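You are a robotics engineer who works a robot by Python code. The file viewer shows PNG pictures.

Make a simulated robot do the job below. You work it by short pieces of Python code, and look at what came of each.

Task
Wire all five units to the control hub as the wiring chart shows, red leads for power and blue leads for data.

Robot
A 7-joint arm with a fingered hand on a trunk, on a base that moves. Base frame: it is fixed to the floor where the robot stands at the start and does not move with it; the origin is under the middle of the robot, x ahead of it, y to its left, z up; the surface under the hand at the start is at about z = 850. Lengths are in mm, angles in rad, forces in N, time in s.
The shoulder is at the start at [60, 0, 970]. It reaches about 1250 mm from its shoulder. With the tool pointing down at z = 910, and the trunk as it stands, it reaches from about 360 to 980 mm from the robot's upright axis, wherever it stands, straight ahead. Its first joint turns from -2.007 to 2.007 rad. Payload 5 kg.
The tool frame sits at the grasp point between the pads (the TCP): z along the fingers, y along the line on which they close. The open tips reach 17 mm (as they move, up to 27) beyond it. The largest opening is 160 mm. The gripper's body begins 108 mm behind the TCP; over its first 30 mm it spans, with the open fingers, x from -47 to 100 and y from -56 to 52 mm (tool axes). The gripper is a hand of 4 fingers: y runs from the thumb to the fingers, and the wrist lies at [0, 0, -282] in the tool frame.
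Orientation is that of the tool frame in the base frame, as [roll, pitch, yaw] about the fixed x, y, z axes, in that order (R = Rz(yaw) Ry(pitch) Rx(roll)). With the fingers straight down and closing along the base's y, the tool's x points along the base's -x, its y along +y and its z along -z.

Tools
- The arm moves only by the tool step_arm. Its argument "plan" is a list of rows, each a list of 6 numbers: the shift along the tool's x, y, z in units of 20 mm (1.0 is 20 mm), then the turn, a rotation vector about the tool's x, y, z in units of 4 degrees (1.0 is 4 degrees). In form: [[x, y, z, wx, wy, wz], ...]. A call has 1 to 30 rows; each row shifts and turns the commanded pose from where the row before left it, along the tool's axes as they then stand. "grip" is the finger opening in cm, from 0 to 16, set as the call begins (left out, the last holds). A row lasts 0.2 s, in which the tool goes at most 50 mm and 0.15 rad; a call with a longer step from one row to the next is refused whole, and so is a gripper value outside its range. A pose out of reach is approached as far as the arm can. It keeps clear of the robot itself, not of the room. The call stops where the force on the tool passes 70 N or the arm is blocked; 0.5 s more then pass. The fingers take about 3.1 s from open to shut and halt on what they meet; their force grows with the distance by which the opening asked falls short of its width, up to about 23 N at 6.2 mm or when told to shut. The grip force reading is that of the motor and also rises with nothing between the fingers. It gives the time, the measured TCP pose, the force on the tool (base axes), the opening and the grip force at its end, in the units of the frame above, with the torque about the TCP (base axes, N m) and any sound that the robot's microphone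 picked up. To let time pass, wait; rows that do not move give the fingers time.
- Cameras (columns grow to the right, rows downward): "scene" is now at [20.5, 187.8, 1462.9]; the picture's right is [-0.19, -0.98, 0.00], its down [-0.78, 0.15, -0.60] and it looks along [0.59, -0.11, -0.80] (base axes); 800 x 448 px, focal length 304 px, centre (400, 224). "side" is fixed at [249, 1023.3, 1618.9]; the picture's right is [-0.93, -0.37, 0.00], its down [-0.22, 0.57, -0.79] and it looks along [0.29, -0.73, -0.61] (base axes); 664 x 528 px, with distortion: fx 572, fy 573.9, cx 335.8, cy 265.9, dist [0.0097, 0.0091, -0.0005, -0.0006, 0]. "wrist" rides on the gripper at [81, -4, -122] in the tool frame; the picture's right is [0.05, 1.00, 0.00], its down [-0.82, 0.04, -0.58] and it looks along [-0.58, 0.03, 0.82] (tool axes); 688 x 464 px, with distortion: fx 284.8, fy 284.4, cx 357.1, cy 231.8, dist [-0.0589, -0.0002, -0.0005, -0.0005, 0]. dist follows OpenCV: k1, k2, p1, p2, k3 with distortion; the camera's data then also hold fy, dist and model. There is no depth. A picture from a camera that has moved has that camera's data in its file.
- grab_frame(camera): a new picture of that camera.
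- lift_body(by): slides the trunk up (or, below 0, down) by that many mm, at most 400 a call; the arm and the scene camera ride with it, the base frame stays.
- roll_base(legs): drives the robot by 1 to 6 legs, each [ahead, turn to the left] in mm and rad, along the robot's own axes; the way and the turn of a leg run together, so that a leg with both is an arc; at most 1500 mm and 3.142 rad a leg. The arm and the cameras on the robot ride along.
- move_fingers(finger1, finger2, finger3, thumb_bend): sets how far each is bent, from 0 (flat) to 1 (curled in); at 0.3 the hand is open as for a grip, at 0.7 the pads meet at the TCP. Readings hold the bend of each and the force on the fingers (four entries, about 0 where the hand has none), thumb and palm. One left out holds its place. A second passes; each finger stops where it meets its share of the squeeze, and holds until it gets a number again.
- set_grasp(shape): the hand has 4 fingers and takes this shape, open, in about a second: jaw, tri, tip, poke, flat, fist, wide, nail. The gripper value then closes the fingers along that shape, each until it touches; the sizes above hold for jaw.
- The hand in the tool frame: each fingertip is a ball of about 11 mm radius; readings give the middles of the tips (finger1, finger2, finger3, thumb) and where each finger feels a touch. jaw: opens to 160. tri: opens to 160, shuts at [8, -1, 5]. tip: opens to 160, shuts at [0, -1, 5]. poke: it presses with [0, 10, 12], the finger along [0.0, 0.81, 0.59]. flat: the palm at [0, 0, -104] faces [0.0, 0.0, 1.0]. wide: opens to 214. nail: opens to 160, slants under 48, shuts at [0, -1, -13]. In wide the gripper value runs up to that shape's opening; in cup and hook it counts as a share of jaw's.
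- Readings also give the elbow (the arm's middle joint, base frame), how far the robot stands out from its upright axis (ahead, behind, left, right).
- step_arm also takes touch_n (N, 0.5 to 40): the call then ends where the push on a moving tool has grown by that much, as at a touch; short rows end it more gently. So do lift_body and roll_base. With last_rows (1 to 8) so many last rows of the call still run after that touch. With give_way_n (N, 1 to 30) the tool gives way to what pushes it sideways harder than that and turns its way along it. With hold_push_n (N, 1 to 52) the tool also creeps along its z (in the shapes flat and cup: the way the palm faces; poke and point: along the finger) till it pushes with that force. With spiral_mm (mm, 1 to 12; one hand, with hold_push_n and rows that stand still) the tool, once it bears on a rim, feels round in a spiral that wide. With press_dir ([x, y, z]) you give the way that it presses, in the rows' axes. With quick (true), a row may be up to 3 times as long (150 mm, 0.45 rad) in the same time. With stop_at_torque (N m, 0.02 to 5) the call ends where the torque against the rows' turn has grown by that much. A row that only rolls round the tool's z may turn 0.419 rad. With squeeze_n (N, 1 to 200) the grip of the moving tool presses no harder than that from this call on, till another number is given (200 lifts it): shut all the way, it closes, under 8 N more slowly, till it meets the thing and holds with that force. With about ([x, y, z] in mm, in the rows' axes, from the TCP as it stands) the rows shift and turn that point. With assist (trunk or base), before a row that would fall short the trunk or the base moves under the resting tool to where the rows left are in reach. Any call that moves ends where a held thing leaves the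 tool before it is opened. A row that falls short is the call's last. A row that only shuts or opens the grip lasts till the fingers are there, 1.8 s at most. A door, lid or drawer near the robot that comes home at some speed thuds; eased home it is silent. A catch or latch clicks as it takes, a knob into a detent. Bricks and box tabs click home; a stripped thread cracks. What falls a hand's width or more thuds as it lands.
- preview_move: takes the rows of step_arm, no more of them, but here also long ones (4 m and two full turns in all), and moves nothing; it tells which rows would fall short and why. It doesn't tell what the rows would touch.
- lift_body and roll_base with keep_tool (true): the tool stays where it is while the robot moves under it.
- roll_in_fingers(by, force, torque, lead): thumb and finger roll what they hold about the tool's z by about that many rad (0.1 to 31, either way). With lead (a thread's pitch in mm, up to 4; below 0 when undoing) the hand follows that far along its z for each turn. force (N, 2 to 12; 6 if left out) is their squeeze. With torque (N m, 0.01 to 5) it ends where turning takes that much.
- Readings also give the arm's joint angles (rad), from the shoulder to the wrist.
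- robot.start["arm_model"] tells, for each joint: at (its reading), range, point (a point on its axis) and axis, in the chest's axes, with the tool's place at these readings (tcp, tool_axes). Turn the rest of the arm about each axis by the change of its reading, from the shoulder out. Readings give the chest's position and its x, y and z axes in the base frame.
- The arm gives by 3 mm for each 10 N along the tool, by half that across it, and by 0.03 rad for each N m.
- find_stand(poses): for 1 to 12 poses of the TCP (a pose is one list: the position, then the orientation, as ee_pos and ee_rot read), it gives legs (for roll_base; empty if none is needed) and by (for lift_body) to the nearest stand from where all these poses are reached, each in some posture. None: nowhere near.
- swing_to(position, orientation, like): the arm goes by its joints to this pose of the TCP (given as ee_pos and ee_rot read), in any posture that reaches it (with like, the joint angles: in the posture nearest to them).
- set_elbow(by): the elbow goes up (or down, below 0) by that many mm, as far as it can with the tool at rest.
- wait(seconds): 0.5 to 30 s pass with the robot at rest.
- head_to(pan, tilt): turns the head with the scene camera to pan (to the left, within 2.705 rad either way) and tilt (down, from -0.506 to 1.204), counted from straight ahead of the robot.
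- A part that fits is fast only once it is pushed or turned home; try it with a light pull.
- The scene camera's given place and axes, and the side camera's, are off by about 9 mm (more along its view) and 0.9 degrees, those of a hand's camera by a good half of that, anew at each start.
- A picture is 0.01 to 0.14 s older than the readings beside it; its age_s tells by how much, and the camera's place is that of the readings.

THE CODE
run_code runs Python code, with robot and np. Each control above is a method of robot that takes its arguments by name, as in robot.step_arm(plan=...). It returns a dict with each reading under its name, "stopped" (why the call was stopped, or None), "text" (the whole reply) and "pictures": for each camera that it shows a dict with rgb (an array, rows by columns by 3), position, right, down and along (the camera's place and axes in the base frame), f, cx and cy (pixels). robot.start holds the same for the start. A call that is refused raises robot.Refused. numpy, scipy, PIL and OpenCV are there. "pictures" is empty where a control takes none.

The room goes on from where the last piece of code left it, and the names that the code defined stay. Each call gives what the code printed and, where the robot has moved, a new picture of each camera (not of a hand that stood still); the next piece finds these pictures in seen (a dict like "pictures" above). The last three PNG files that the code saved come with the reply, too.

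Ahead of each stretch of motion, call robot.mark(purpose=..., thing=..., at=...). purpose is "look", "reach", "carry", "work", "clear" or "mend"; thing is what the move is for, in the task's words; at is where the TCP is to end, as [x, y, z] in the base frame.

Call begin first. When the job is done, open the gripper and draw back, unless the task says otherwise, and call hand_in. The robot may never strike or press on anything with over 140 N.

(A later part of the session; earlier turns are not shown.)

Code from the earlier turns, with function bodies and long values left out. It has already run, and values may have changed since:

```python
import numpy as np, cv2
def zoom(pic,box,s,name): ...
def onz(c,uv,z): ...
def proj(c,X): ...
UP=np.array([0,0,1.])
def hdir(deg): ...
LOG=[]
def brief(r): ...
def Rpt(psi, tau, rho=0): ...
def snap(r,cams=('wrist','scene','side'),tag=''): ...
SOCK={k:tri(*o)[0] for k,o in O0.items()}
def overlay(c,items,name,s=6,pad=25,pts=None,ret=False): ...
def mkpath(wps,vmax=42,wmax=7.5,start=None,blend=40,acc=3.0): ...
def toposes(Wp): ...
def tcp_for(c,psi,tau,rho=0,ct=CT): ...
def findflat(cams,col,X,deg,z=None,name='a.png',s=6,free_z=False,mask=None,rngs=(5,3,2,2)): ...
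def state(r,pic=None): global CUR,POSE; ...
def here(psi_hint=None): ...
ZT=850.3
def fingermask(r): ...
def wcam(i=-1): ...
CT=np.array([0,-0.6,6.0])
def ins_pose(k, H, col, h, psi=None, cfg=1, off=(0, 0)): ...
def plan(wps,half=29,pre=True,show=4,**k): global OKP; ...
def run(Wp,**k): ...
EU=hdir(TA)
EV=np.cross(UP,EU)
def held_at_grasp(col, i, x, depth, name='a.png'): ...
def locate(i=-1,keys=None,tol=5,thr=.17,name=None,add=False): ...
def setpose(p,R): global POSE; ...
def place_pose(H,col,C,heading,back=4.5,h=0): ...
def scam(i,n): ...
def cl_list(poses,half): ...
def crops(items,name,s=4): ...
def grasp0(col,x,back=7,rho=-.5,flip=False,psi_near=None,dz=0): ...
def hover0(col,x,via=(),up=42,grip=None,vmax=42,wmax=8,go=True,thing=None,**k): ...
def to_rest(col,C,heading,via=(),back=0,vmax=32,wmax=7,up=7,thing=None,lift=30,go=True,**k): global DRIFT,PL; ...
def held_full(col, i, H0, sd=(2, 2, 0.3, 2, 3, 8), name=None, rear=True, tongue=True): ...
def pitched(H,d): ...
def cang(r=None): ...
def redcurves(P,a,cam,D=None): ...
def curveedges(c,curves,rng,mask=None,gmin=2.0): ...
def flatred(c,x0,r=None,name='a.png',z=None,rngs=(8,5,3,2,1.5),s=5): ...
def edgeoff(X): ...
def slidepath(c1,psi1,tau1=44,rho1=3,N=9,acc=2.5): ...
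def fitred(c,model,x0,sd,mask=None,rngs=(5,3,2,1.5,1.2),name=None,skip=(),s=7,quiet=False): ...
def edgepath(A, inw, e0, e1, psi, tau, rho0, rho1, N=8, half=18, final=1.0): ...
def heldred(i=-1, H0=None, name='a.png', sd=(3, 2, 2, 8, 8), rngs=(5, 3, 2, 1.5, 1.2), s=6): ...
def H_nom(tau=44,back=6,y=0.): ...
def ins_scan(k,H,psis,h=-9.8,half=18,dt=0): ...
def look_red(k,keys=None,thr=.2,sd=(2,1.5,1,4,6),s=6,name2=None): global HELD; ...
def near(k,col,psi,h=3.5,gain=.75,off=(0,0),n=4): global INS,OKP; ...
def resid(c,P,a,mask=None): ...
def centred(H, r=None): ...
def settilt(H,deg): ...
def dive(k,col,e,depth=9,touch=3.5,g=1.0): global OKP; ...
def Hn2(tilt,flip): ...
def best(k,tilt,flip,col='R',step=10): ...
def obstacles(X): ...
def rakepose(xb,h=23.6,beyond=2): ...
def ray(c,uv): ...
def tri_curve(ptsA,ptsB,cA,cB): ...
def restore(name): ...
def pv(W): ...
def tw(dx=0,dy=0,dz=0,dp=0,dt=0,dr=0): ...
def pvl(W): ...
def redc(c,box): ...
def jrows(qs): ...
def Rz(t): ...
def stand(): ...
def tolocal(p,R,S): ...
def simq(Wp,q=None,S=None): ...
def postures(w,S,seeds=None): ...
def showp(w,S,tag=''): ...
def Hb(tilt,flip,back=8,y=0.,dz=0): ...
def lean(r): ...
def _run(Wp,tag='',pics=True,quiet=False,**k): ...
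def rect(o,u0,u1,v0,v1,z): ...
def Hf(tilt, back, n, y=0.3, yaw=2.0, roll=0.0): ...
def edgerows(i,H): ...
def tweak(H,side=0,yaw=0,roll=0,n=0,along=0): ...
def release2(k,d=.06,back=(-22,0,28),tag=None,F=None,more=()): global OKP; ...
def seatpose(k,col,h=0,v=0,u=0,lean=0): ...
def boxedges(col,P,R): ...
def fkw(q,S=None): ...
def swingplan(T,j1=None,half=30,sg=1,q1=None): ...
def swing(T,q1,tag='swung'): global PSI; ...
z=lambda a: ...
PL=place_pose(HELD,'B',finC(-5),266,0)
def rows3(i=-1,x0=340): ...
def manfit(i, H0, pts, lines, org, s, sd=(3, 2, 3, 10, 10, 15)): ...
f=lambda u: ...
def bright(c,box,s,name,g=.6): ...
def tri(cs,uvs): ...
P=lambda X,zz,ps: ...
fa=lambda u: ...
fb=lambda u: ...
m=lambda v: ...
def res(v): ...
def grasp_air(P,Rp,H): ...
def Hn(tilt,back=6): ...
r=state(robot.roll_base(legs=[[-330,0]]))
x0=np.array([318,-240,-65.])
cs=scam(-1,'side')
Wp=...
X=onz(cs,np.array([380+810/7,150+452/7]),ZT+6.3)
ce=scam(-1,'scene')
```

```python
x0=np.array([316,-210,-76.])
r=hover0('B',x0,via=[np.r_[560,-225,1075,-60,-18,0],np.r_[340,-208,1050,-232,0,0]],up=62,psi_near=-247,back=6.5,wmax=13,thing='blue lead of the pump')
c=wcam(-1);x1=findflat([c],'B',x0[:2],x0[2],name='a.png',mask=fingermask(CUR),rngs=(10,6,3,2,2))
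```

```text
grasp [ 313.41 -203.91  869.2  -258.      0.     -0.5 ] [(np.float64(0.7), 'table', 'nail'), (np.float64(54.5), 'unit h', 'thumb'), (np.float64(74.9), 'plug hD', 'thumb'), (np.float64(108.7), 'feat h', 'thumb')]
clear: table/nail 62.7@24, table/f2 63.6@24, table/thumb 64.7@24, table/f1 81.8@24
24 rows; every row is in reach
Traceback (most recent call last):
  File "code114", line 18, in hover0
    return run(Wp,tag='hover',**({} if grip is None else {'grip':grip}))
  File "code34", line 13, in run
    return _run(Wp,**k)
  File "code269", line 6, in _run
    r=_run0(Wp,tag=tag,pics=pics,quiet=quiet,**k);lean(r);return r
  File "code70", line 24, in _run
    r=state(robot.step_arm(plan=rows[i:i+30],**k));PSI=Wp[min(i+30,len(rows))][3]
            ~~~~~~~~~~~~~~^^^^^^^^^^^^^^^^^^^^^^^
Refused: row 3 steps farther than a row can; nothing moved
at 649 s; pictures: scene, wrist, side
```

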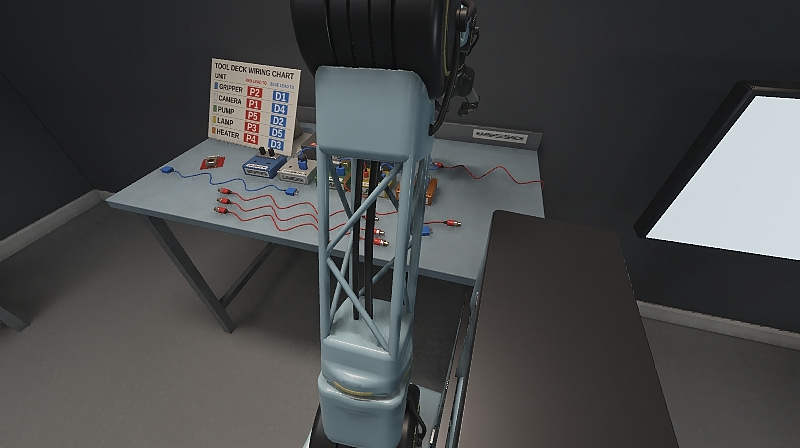

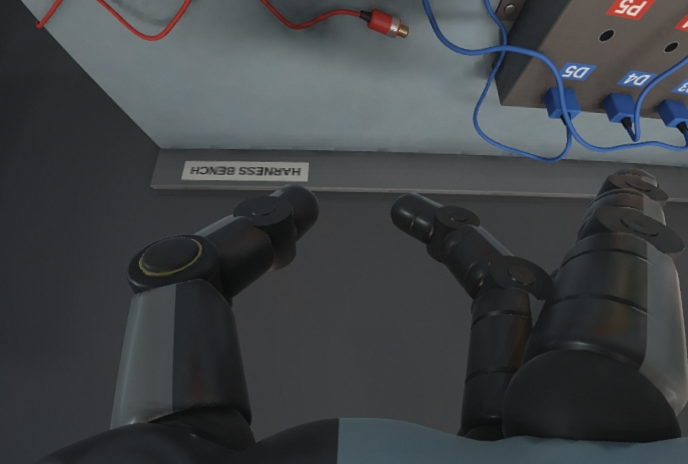

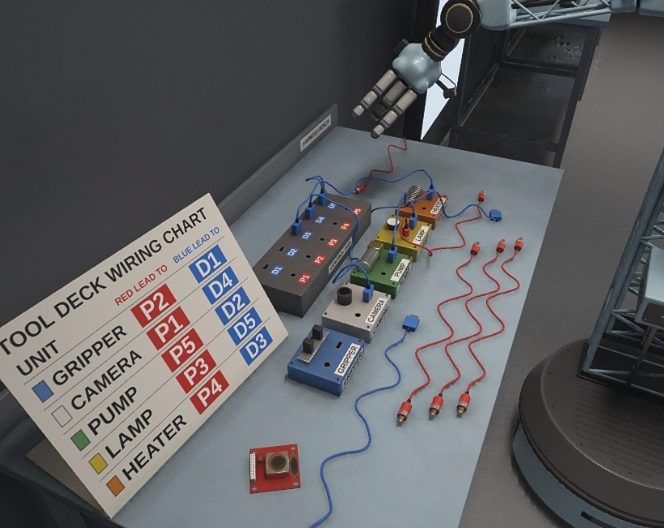

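```python
r=hover0('B',x0,via=[np.r_[560,-225,1075,-60,-18,0],np.r_[340,-208,1040,-232,0,0]],up=62,psi_near=-247,back=6.5,wmax=8.4,vmax=45,thing='blue lead of the pump')
c=wcam(-1);x1=findflat([c],'B',x0[:2],x0[2],name='a.png',mask=fingermask(CUR),rngs=(10,6,3,2,2))
```

```text
grasp [ 313.41 -203.91  869.2  -258.      0.     -0.5 ] [(np.float64(0.7), 'table', 'nail'), (np.float64(54.5), 'unit h', 'thumb'), (np.float64(74.9), 'plug hD', 'thumb'), (np.float64(108.7), 'feat h', 'thumb')]
clear: table/nail 62.7@34, table/f2 63.6@34, table/thumb 64.7@34, table/f1 81.8@34
34 rows; every row is in reach
t 657.1 stop None pos [ 312.1 -204.   930.7] psi/tau/roll [102.1  -0.1  -0.4] F [-0.1 -0.4 -0.3] open 36.8 gf 0.1
  bend [0.02, 0.61, 0.02, 0.61] ff [0.0, 0.0, 0.0, 0.0, 0.0, 0.0] tips [-0.4, 29.7, 6.0] [0.0, -31.9, 4.0] q [ 0.99  0.02 -0.49  2.06  0.01  1.06  2.91]
  miss [ 0.97  1.15 -0.56  0.01 -0.05 -0.11] []
plug [ 316.98 -202.69  -73.9 ] err 0.14 [115]
at 657 s; pictures: scene, wrist, side, a.png
```

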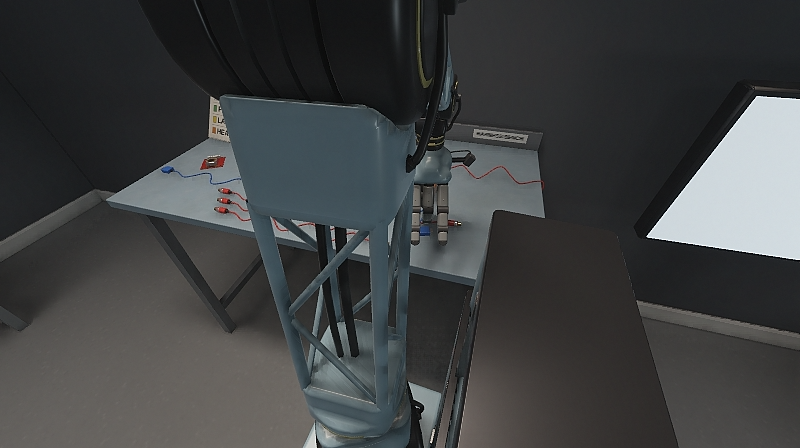

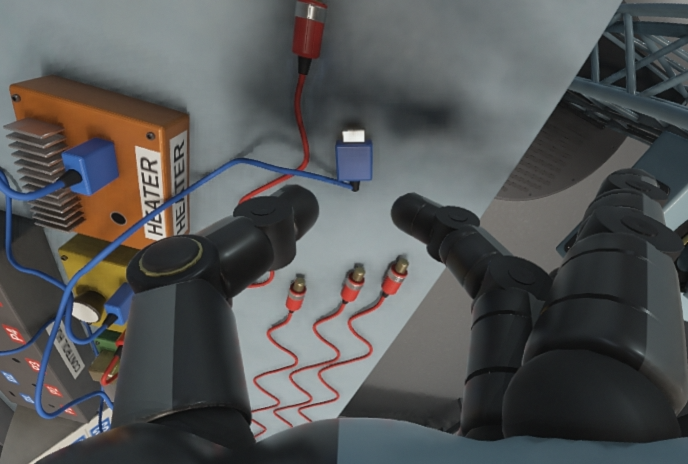

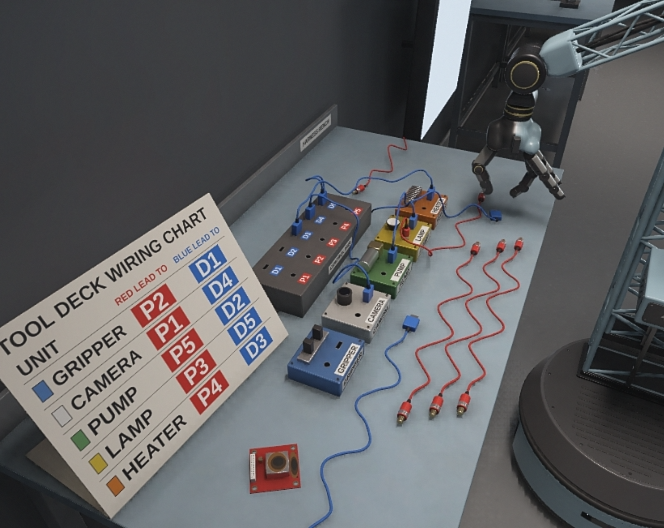

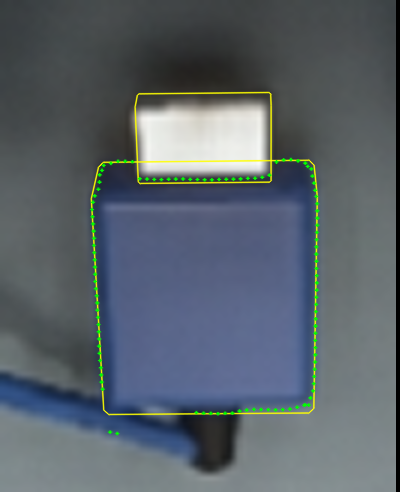

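```python
print(r['text'][:900])
crops([(LOG[-1]['wrist'],(200,90,400,240)),(LOG[-1]['side'],(420,170,520,245))],'a.png',s=5)
```

```text
time_s: 657.1
ee_pos: [312.1, -204.0, 930.7]
ee_rot: [-3.134, 0.002, -1.359]
force: [-0.1, -0.4, -0.3]
ft_torque: [-0.04, 0.0, 0.03]
opening: 36.8
grasp_force: 0.1
shape: tip
bend: [0.02, 0.61, 0.02, 0.61]
finger forces: [0.0, 0.0, 0.0, 0.0, 0.0, 0.0]
fingertips: [[29.5, 122.0, -13.6], [-0.4, 29.7, 6.0], [-30.1, 123.6, -13.1], [0.0, -31.9, 4.0]]
joint angles: [0.993, 0.017, -0.492, 2.061, 0.014, 1.056, 2.906]
elbow: [-115.3, -198.0, 1396.9]
joints allow a turn about the tool's z of: [0.0, -5.76]
trunk travel left (down, up): [-255.0, 735.0]
robot x, y, heading: [-170.5, -258.5, 1.464]
stands out: [310.0, 310.0, 350.0, 559.0]
chest position: [-171.2, -258.5, 899.3]
chest axes: [[0.1048, 0.9945, 0.0], [-0.9945, 0.1048, 0.0001], [0.0001, 0.0, 1.0]]
head pan, tilt: [-1.248, 0.723]
at 657 s; pictures: a.png
```

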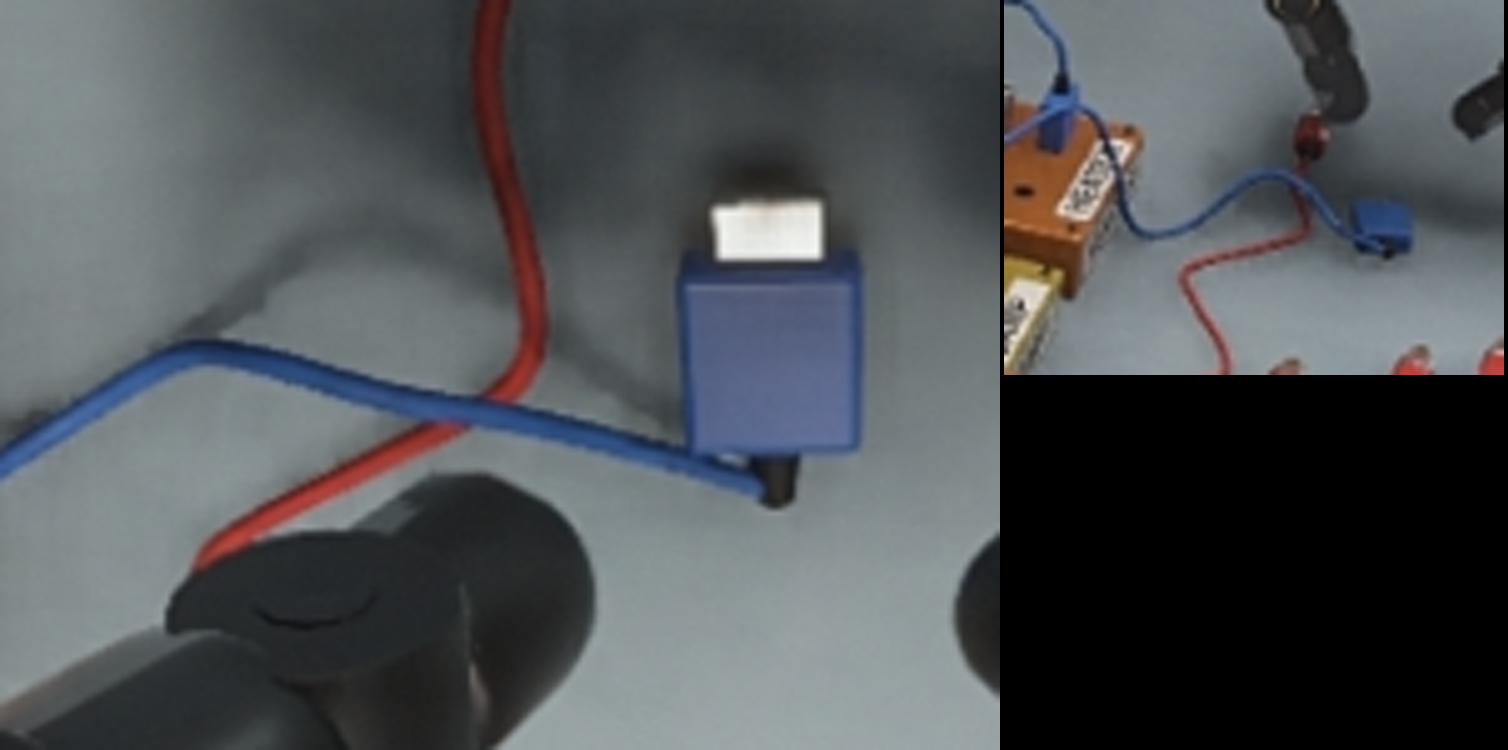

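```python
cs=scam(-1,'side');c=wcam(-1)
A=[np.array([200+x/5,90+y/5])-.4 for x,y in[(765,492),(680,462),(560,430),(440,407),(320,375),(205,350),(100,405),(0,470)]]
B=[np.array([420+(x-1004)/5,170+y/5])-.4 for x,y in[(1388,250),(1345,230),(1315,198),(1278,174),(1240,188),(1195,222),(1155,237),(1130,215),(1112,150)]]
P=tri_curve(A,B,c,cs)
a=hdir(x1[2]);l=np.cross(UP,a)
for q in P: d=q-np.r_[x1[:2],ZT];print(np.round([d@a,d@l,d[2]],1))
print(tri([c,cs],[proj(c,np.r_[x1[:2],ZT+6.3]),np.array([380+810/7,150+452/7])-.43]) if False else '')
for pt,q in[((500,395),'red cross'),((535,330),'red bend'),((350,470),'red')]:
    d=onz(c,np.array([200+pt[0]/5,90+pt[1]/5])-.4,ZT+2)-np.r_[x1[:2],ZT];print(q,np.round([d@a,d@l],1))
```

```text
[352.6 188. ] [ 313. -183.  861.] 0.1
[335.6 182. ] [ 326. -186.  864.] 0.3
[311.6 175.6] [ 344. -191.  873.] 0.3
[287.6 171. ] [ 359. -193.  880.] 0.1
[263.6 164.6] [ 376. -193.  878.] 0.2
[240.6 159.6] [ 397. -184.  861.] 0.0
[219.6 170.6] [ 414. -167.  854.] 0.2
[199.6 183.6] [ 425. -158.  865.] 0.4
[-19.7   1.4  11.2]
[-13.5  13.7  13.6]
[-4.  29.2 22.8]
[ 2.7 43.4 30. ]
[ 6.7 59.3 28. ]
[ 3.8 81.7 10.7]
[ -7.2 103.4   4. ]
[-12.9 116.3  14.3]

red cross [-7.5 41.7]
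red bend [ 2.7 35.2]
red [-19.8  67.2]
at 657 s; pictures: none, as the robot has not moved
```

```python
G=grasp0('B',x1,back=6,psi_near=-256);fv=np.r_[hdir(x1[2]),0,0,0];print(G)
Wa=plan([G+20*fv+z(32),G+20*fv+z(14)],28,vmax=16,blend=8,acc=2)
robot.mark(purpose='reach',thing='blue lead of the pump',at=G[:3].round().tolist())
Wb=mkpath([G+12*fv+z(9),G+z(5)],start=Wa[-1],vmax=6,blend=4,acc=1.5)
r=run(np.vstack([Wa,Wb[1:]]),tag='by plug',grip=3.5)
c=wcam(-1);x2=findflat([c],'B',x1[:2],x1[2],name='a.png',mask=fingermask(CUR),rngs=(10,6,3,2,2))
```

```text
[ 314.3  -197.18  869.2  -255.9     0.     -0.5 ]
clear: table/nail 14.7@5, table/f2 15.7@5, table/thumb 16.7@5, table/f1 33.8@5
5 rows; every row is in reach
t 659.5 stop None pos [ 313.7 -200.1  875. ] psi/tau/roll [103.9  -0.1  -0.5] F [ 0.8 -0.8  0.1] open 34.7 gf 0.0
  bend [0.02, 0.61, 0.02, 0.61] ff [0.1, 0.0, 0.0, 0.0, 0.0, 0.0] tips [-0.2, 28.3, 6.1] [-0.5, -29.5, 3.7] q [ 1.08  0.08 -0.4   2.13  0.04  0.93  2.86]
  miss [ 0.28 -3.42  0.04 -0.19  0.02 -0.09] []
plug [ 315.14 -202.01  -73.88] err 0.31 [114]
at 660 s; pictures: scene, wrist, side, a.png
```

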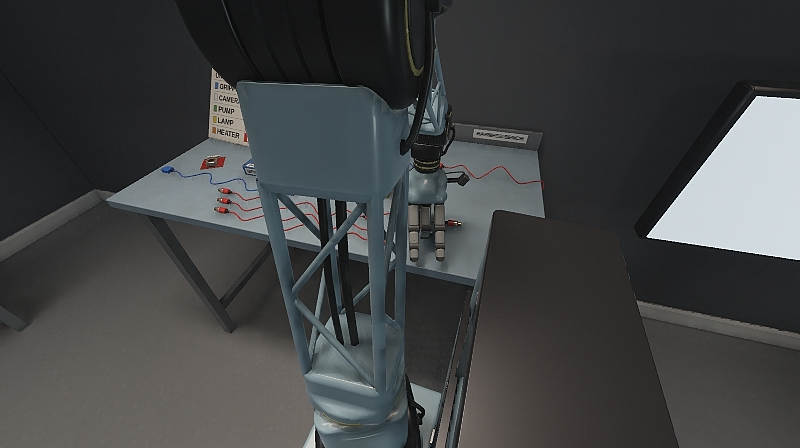

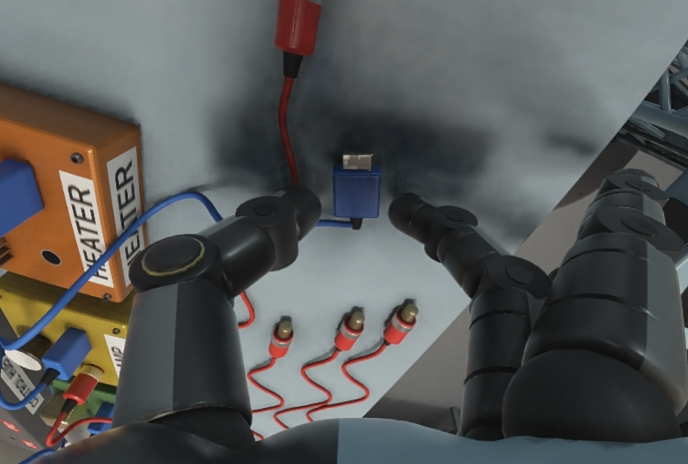

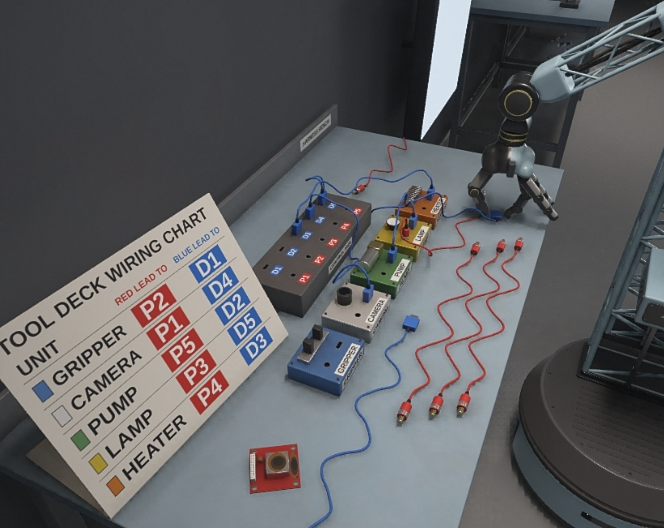

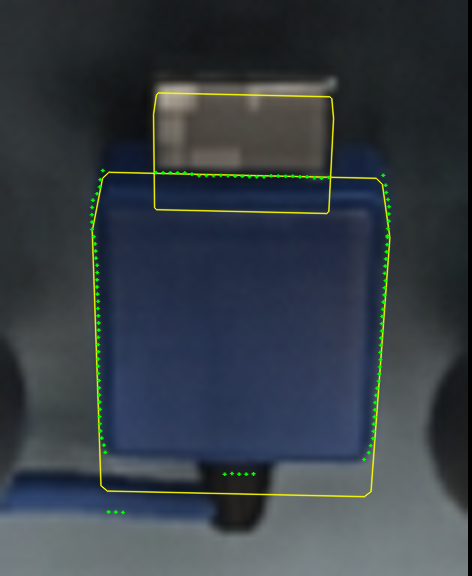

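```python
crops([(LOG[-1]['wrist'],(300,140,410,245)),(LOG[-2]['wrist'],(300,110,410,215))],'a.png',s=8)
bright(LOG[-1]['wrist'],(300,140,410,245),9,'b.png',.5)
zoom(LOG[-1]['side'],(460,185,530,235),14,'c.png')
```

```text
at 660 s; pictures: a.png, b.png, c.png
```

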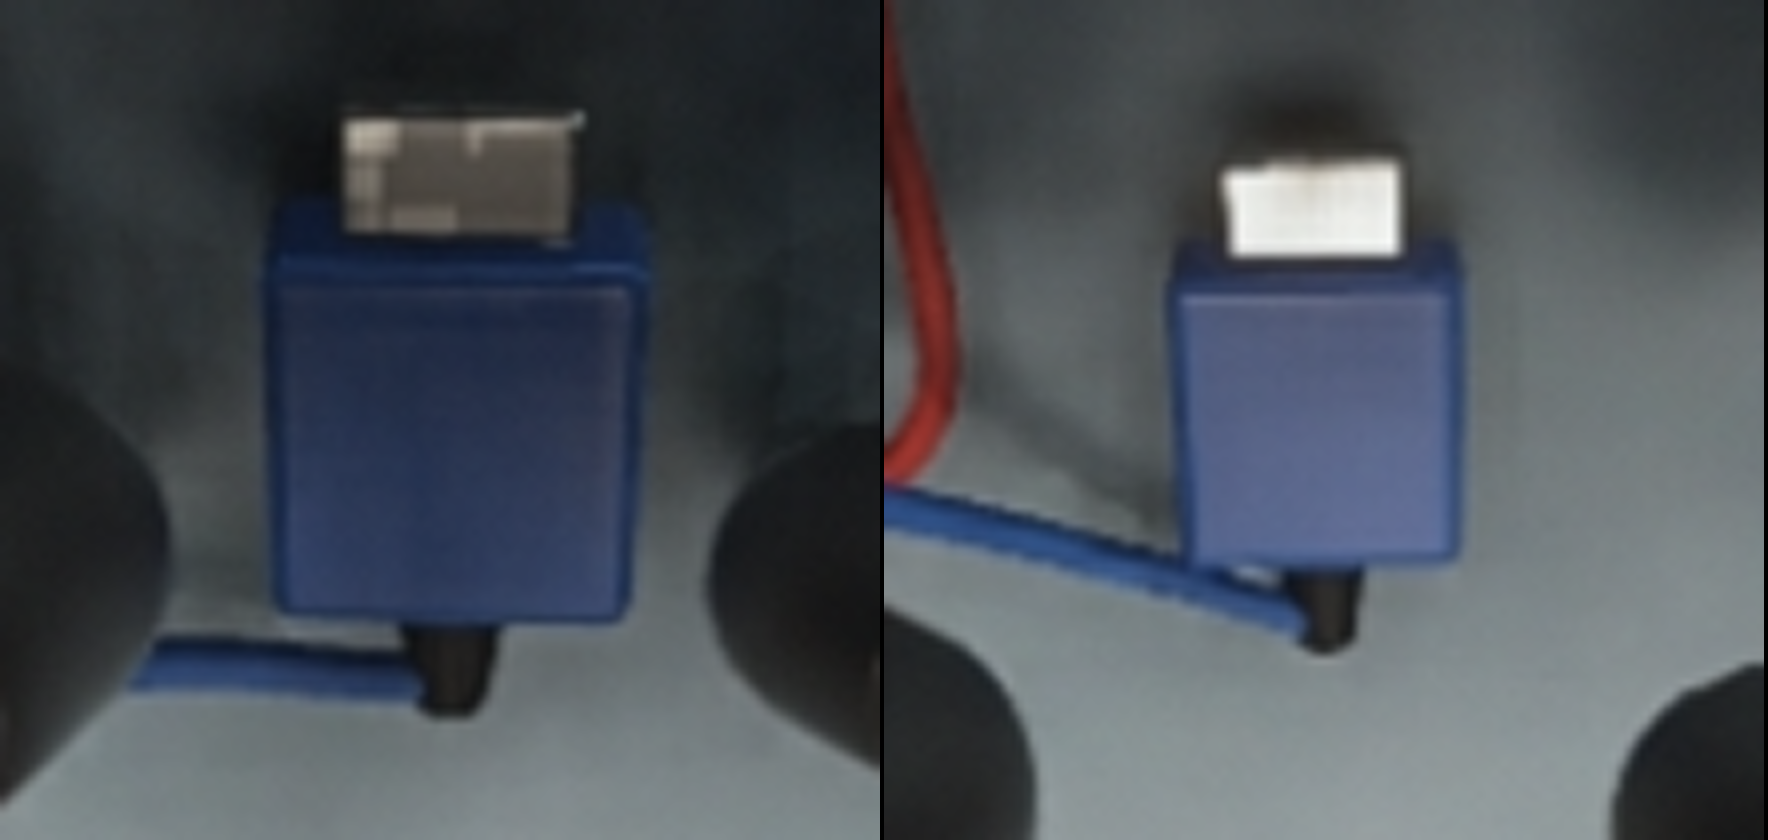

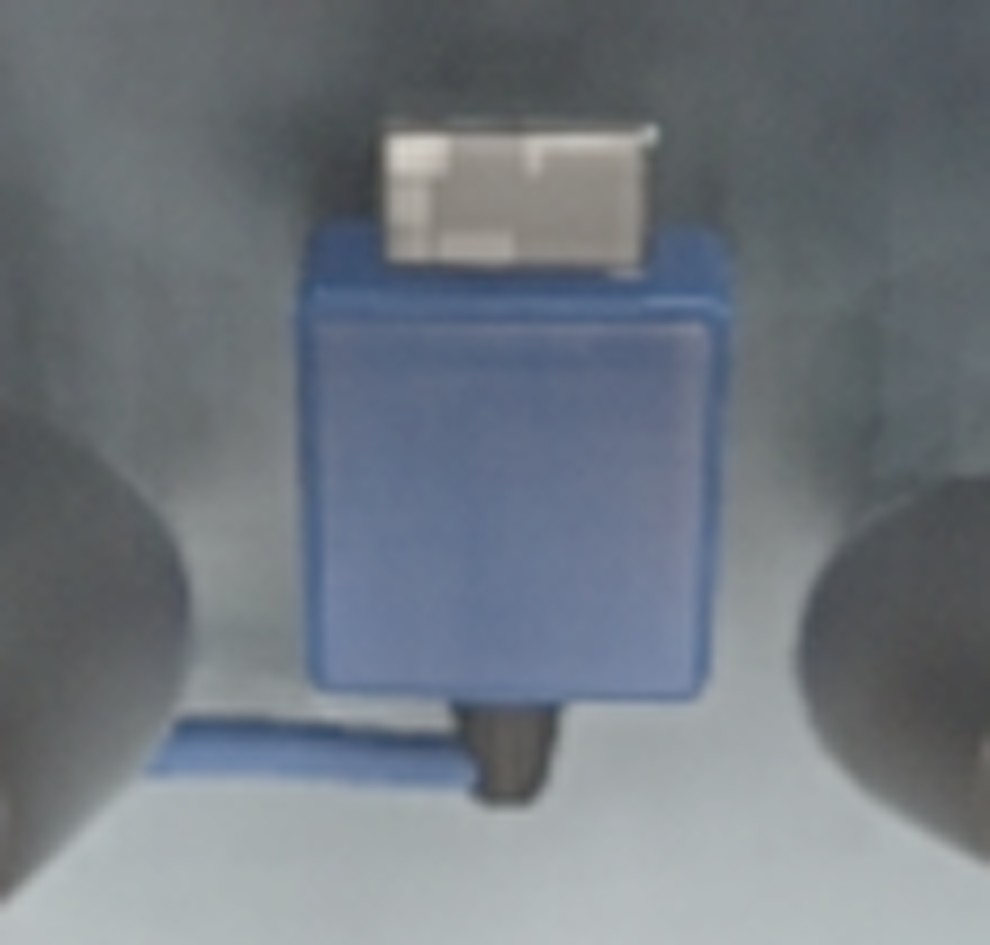

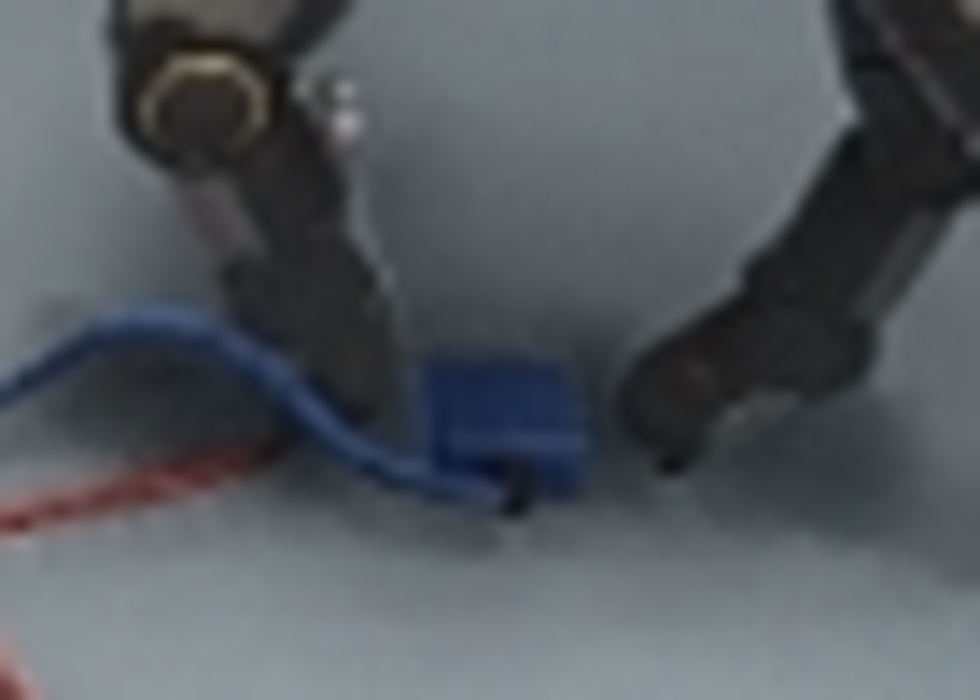

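```python
x3=findflat([c],'B',x2[:2]+3.2*hdir(x2[2])[:2],x2[2],name='a.png',mask=fingermask(CUR),rngs=(2,2,1.5),s=8)
p,R=POSE;a=hdir(x3[2]);l=np.cross(UP,a)
for k in(1,3): d=p+R@np.array(CUR['fingertips'][k])-np.r_[x3[:2],ZT];print(np.round([d@a,d@l,d[2]],1))
```

```text
plug [ 316.1  -205.27  -73.53] err 0.36 [142]
[ -6.4 -28.3  17.5]
[-4.1 29.4 20.5]
at 660 s; pictures: a.png
```

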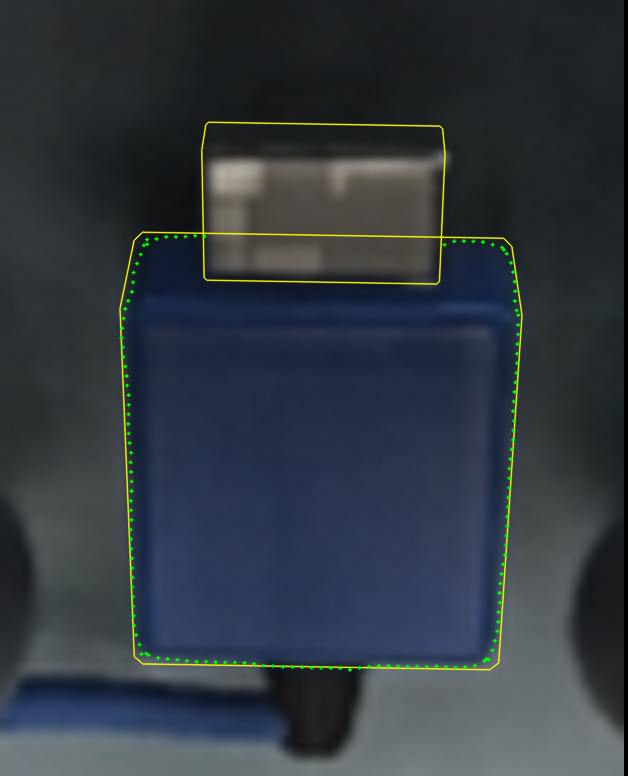

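```python
b=here();G=grasp0('B',x3,back=6.0,psi_near=-256);print(G-b);OKP=True
d=G-b;d[2]=0
W=np.array([b,b+.6*d+z(-1.2)]+[b+d+z(-2.5-1.2*k) for k in range(8)])
r=run(W,pics=False,touch_n=2.5);print(r.get('touch'),here()-G)
snap(r,cams=('wrist',),tag='down')
H0=held_at_grasp('B',-1,x3,18.9,name='a.png')
```

```text
[-1.19  0.82 -5.04  0.56 -0.02  0.09]
t 661.2 stop stopped in row 6: the force on the tool changed by as much as was asked; the commanded pose now lies on the row's line, as far along as the tool got pos [ 311.3 -198.9  869.3] psi/tau/roll [104.4  -0.   -0.5] F [ 0.7 -0.6 -0.2] open 35.0 gf 0.1
  bend [0.02, 0.61, 0.02, 0.61] ff [0.0, 0.3, 0.1, 0.0, 0.1, 0.0] tips [-0.2, 28.3, 6.1] [-0.5, -29.5, 3.7] q [ 1.08  0.08 -0.4   2.15  0.04  0.92  2.85]
  miss [-2.12  0.51  5.9  -0.06 -0.05 -0.05] []
[None, [0.5, 25.0, 18.5], None, None] [-2.12  0.51  0.04 -0.06 -0.05 -0.05]
held [ 3.08 -2.53 12.62] axis [ 1.   -0.05 -0.  ] w [-0.05 -1.    0.01] err 0.27 144 pose-depth 18.9
at 661 s; pictures: scene, wrist, side, a.png
```

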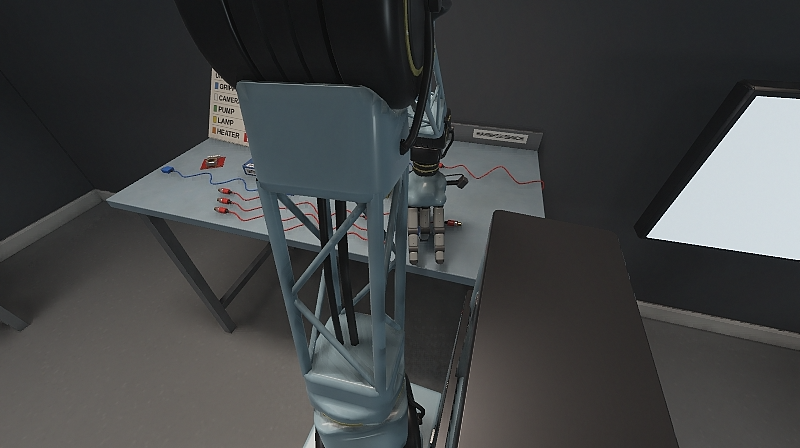

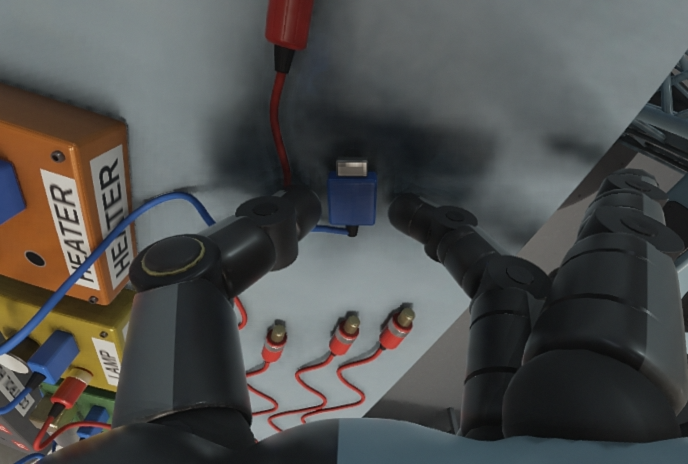

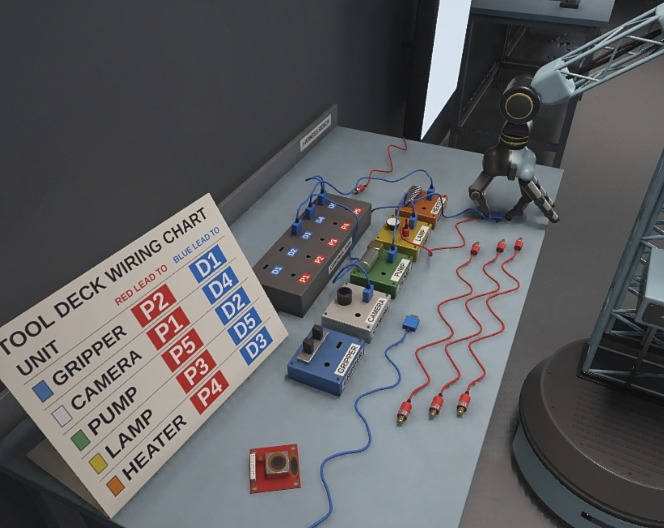

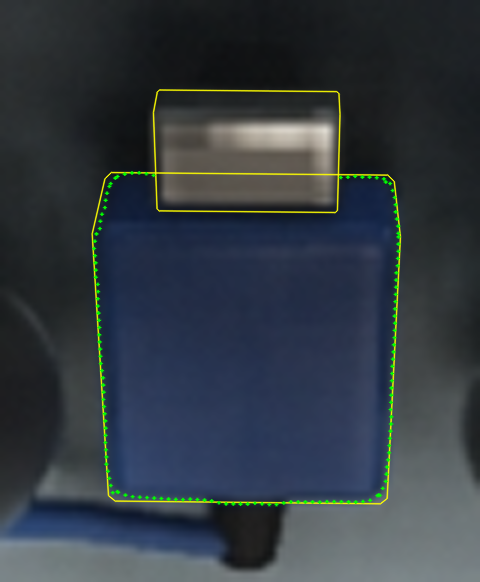

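```python
for bk in(3,4.5):
  for t in(44,47):
    I=ins_pose('D2',Hn(t,bk),'B',-9.8);print(bk,t,np.round(I,1),[(float(a),b,c_) for a,b,c_ in cl_list(toposes([I]),22)[:5]])
APEX=SOCK['hP']-35.7*EU-79*EV;print(APEX)
w=wcam(-1)
pts=np.array([SOCK['hP']+u*EU+v*EV for u,v in[(-35.7,-79),(62,-79),(62,29),(-35.7,29)]])
overlay(w,[pts],'a.png',4,25)
```

```text
3 44 [ 702.9  168.7  931.1 -363.3  -46.     0. ] [(0.9, 'hub', 'f1'), (8.3, 'plug D3', 'thumb'), (15.3, 'chart', 'f3'), (25.2, 'feat p', 'cam'), (49.5, 'lens', 'cam')]
3 47 [ 703.1  168.7  931.3 -363.3  -43.     0. ] [(1.5, 'hub', 'nail'), (8.1, 'plug D3', 'thumb'), (15.1, 'chart', 'f3'), (32.8, 'feat p', 'cam'), (54.7, 'lens', 'cam')]
4.5 44 [ 702.9  168.7  932.6 -363.3  -46.     0. ] [(1.9, 'hub', 'f1'), (8.7, 'plug D3', 'thumb'), (15.3, 'chart', 'f3'), (26.6, 'feat p', 'cam'), (50.4, 'lens', 'cam')]
4.5 47 [ 703.1  168.7  932.8 -363.3  -43.     0. ] [(3.0, 'hub', 'nail'), (8.5, 'plug D3', 'thumb'), (15.1, 'chart', 'f3'), (34.2, 'feat p', 'cam'), (55.7, 'lens', 'cam')]
[ 436.41 -206.08  887.44]
at 661 s; pictures: a.png
```

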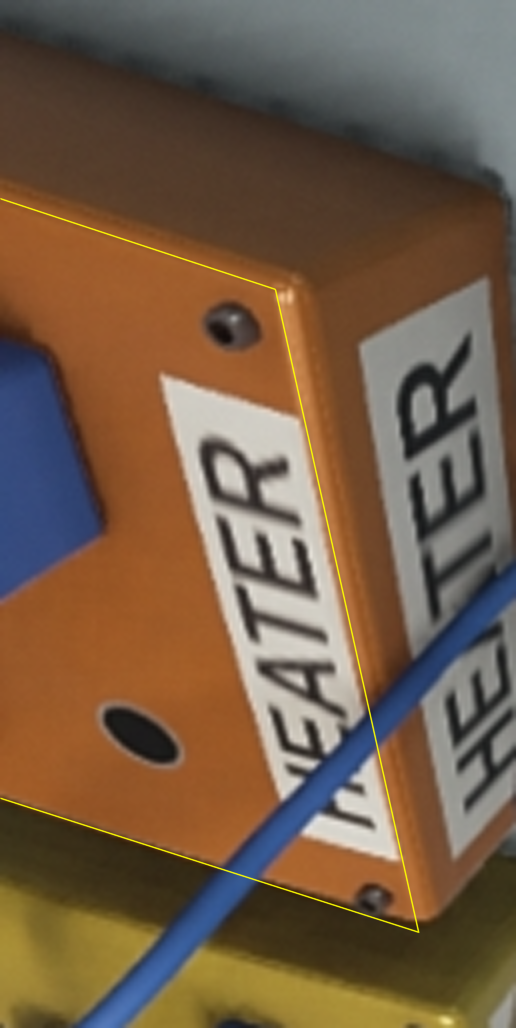

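```python
r=state(robot.step_arm(plan=[[0]*6]*3,grip=0,squeeze_n=5.5,hold_push_n=4));brief(r);print(r.get('touch'))
snap(r,cams=('wrist',),tag='pinched')
p,R=POSE;Pp=p+R@H0[0]
HELD=held_at_grasp('B',-1,[Pp[0],Pp[1],-75],18.6,name='a.png')
DRIFT=True
for hd in(42,50,57):
    C=APEX+4*hdir(hd);C[2]=886.9
    T=place_pose(HELD,'B',C,hd,back=-HELD[0][0]);E_=tcp_for(T[:3]+Rpt(*T[3:])@CT-7*UP,T[3],46,T[5])
    print(hd,np.round(T,1),[(float(a),b,c_) for a,b,c_ in cl_list(toposes([E_]),22)[:4]])
DRIFT=False
```

```text
t 662.9 stop None pos [ 310.4 -199.7  867.5] psi/tau/roll [104.4  -0.   -0.6] F [0.06 0.2  3.25] open 20.9 gf 5.5
  bend [0.14, 0.65, 0.14, 0.65] ff [0.0, 8.0, 0.0, 0.0, 8.6, 0.0] tips [-0.5, 21.0, 6.8] [0.4, -22.9, 3.3] q [ 1.08  0.08 -0.4   2.15  0.04  0.91  2.84]
[None, [-0.6, 15.5, 9.9], None, [-0.2, -18.5, 11.2]]
held [ 1.91 -0.71 12.31] axis [ 1.   -0.02 -0.  ] w [-0.02 -1.    0.01] err 0.41 82 pose-depth 17.4
42 [ 439.9 -204.   905.5 -139.1   -0.    -0.7] [(2.0, 'unit h', 'thumb'), (9.8, 'table', 'f3d'), (19.4, 'plug hD', 'f2'), (41.2, 'feat h', 'f2')]
50 [ 439.6 -203.6  905.5 -131.1   -0.    -0.7] [(-0.2, 'unit h', 'f2'), (9.8, 'table', 'f3d'), (16.3, 'plug hD', 'f2'), (38.4, 'feat h', 'f2')]
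57 [ 439.3 -203.2  905.5 -124.1   -0.    -0.7] [(-2.4, 'unit h', 'f2'), (9.8, 'table', 'f3d'), (13.5, 'plug hD', 'f2'), (36.2, 'feat h', 'f2')]
at 663 s; pictures: scene, wrist, side, a.png
```

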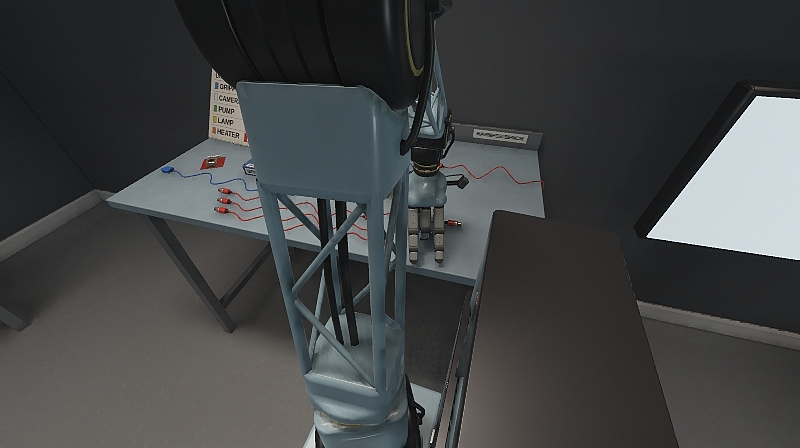

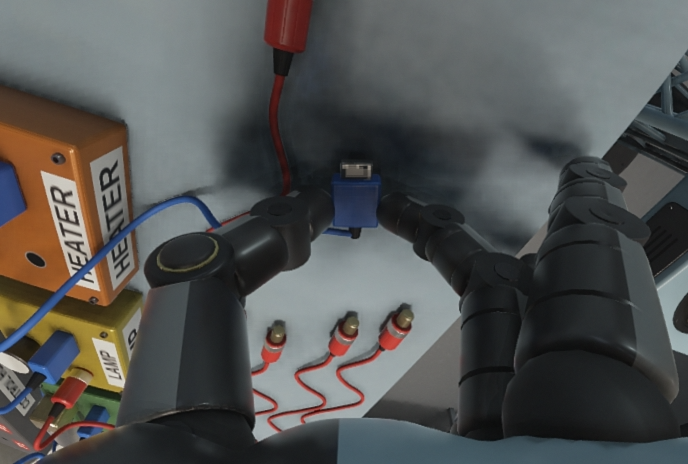

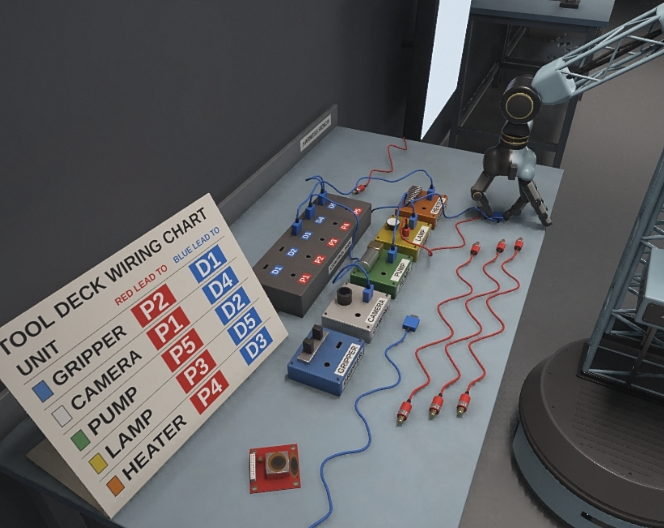

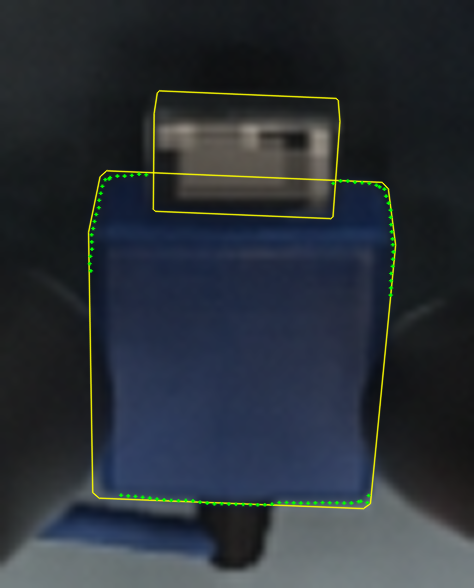

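```python
HELD=(HELD[0]+np.array([.3,0,0]),HELD[1])
C=APEX+5.5*hdir(43);C[2]=886.9;h=here()
via=[np.r_[330,-245,905,-222,0,-.6],np.r_[385,-250,925,-170,0,-.6]]
r=to_rest('B',C,43,via=via,back=-HELD[0][0],lift=14,up=8,vmax=26,wmax=7,thing='blue lead of the pump')
p,R,c=locate(-1,None,thr=.2);print(p-POSE[0])
H1=held_full('B',-1,HELD,sd=(2,2,.5,3,4,10),name='a.png')
```

```text
place [ 440.99 -202.94  905.5  -138.06   -0.04   -0.72] [(np.float64(0.7), 'unit h', 'f2'), (np.float64(9.6), 'table', 'f3d'), (np.float64(17.7), 'plug hD', 'f2'), (np.float64(39.4), 'feat h', 'f2')]
clear: table/nail -0.8@0, table/f2 0.2@0, table/thumb 1.2@0, table/f1d 2.2@0
22 rows; every row is in reach
t 667.7 stop None pos [ 439.7 -199.4  911. ] psi/tau/roll [-138.    -0.5   -0.8] F [-0.6 -0.5 -0.1] open 20.3 gf 5.4
  bend [0.13, 0.65, 0.13, 0.65] ff [0.1, 5.5, 0.0, 0.0, 5.5, 0.0] tips [-0.5, 21.0, 6.8] [0.4, -22.9, 3.3] q [ 1.26  0.29 -0.26  1.77  0.08  1.11  0.76]
  miss [-0.74  3.08 -1.44  0.   -0.39 -0.14] []
[None, [-0.3, 12.4, 6.1], None, [-0.2, -12.9, 5.5]]
locate [0. 0. 0. 0. 0. 0.] {}
[0. 0. 0.]
full [-0.19 -0.04 -0.24  1.11 -0.03  0.82  0.53] held [ 1.93 -0.78 12.58] axis [ 1.   -0.02  0.01] w [-0.02 -1.   -0.01] 53 36 err 0.21
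at 668 s; pictures: scene, wrist, side, a.png
```

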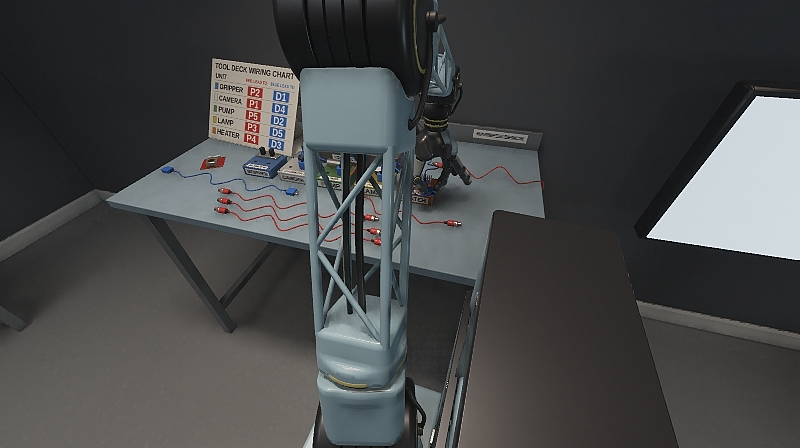

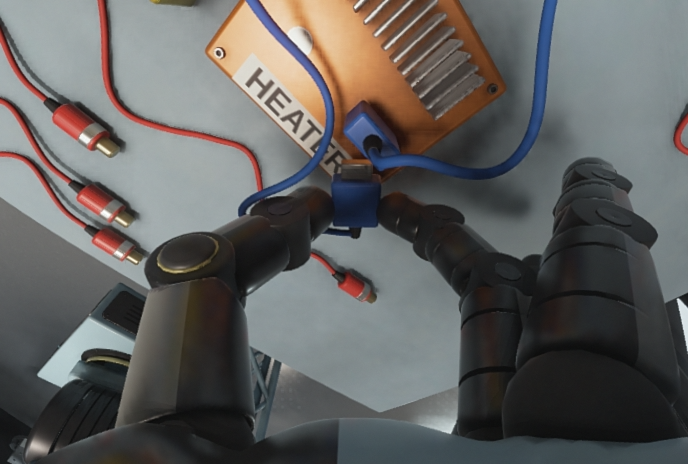

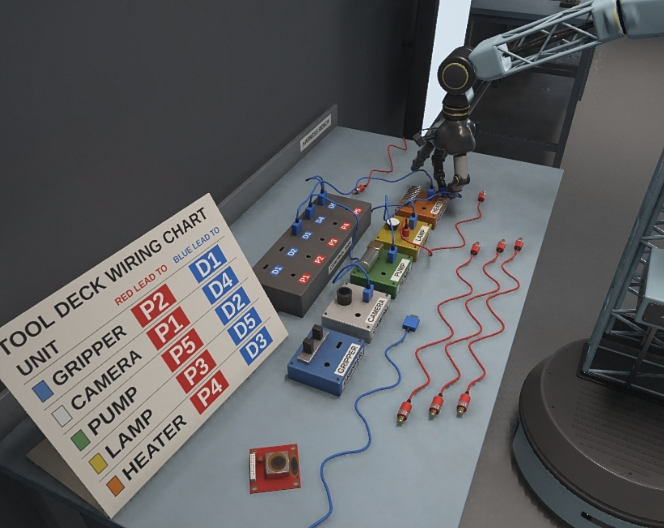

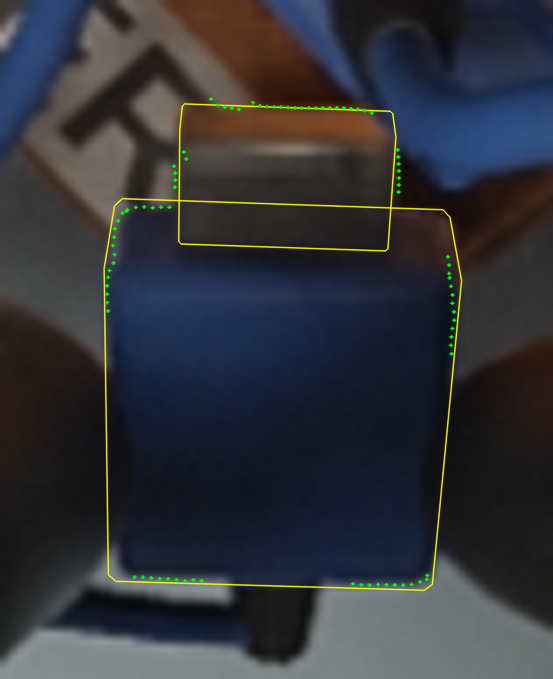

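```python
w=wcam(-1)
overlay(w,[pts],'a.png',4,25)
print(proj(w,SOCK['hP']))
for q in[(301,39.5),(219,52),(493,89)]:
    X=onz(w,np.array(q,float),887.4)-SOCK['hP'];print(q,np.round([X@EU,X@EV],1))
print(here()-PL)
```

```text
[303.25  42.45]
(301, 39.5) [0.1 1.5]
(219, 52) [-31.3  23.8]
(493, 89) [ 54.8 -72.8]
[-0.74  3.08  6.56  0.   -0.39 -0.14]
at 668 s; pictures: a.png
```

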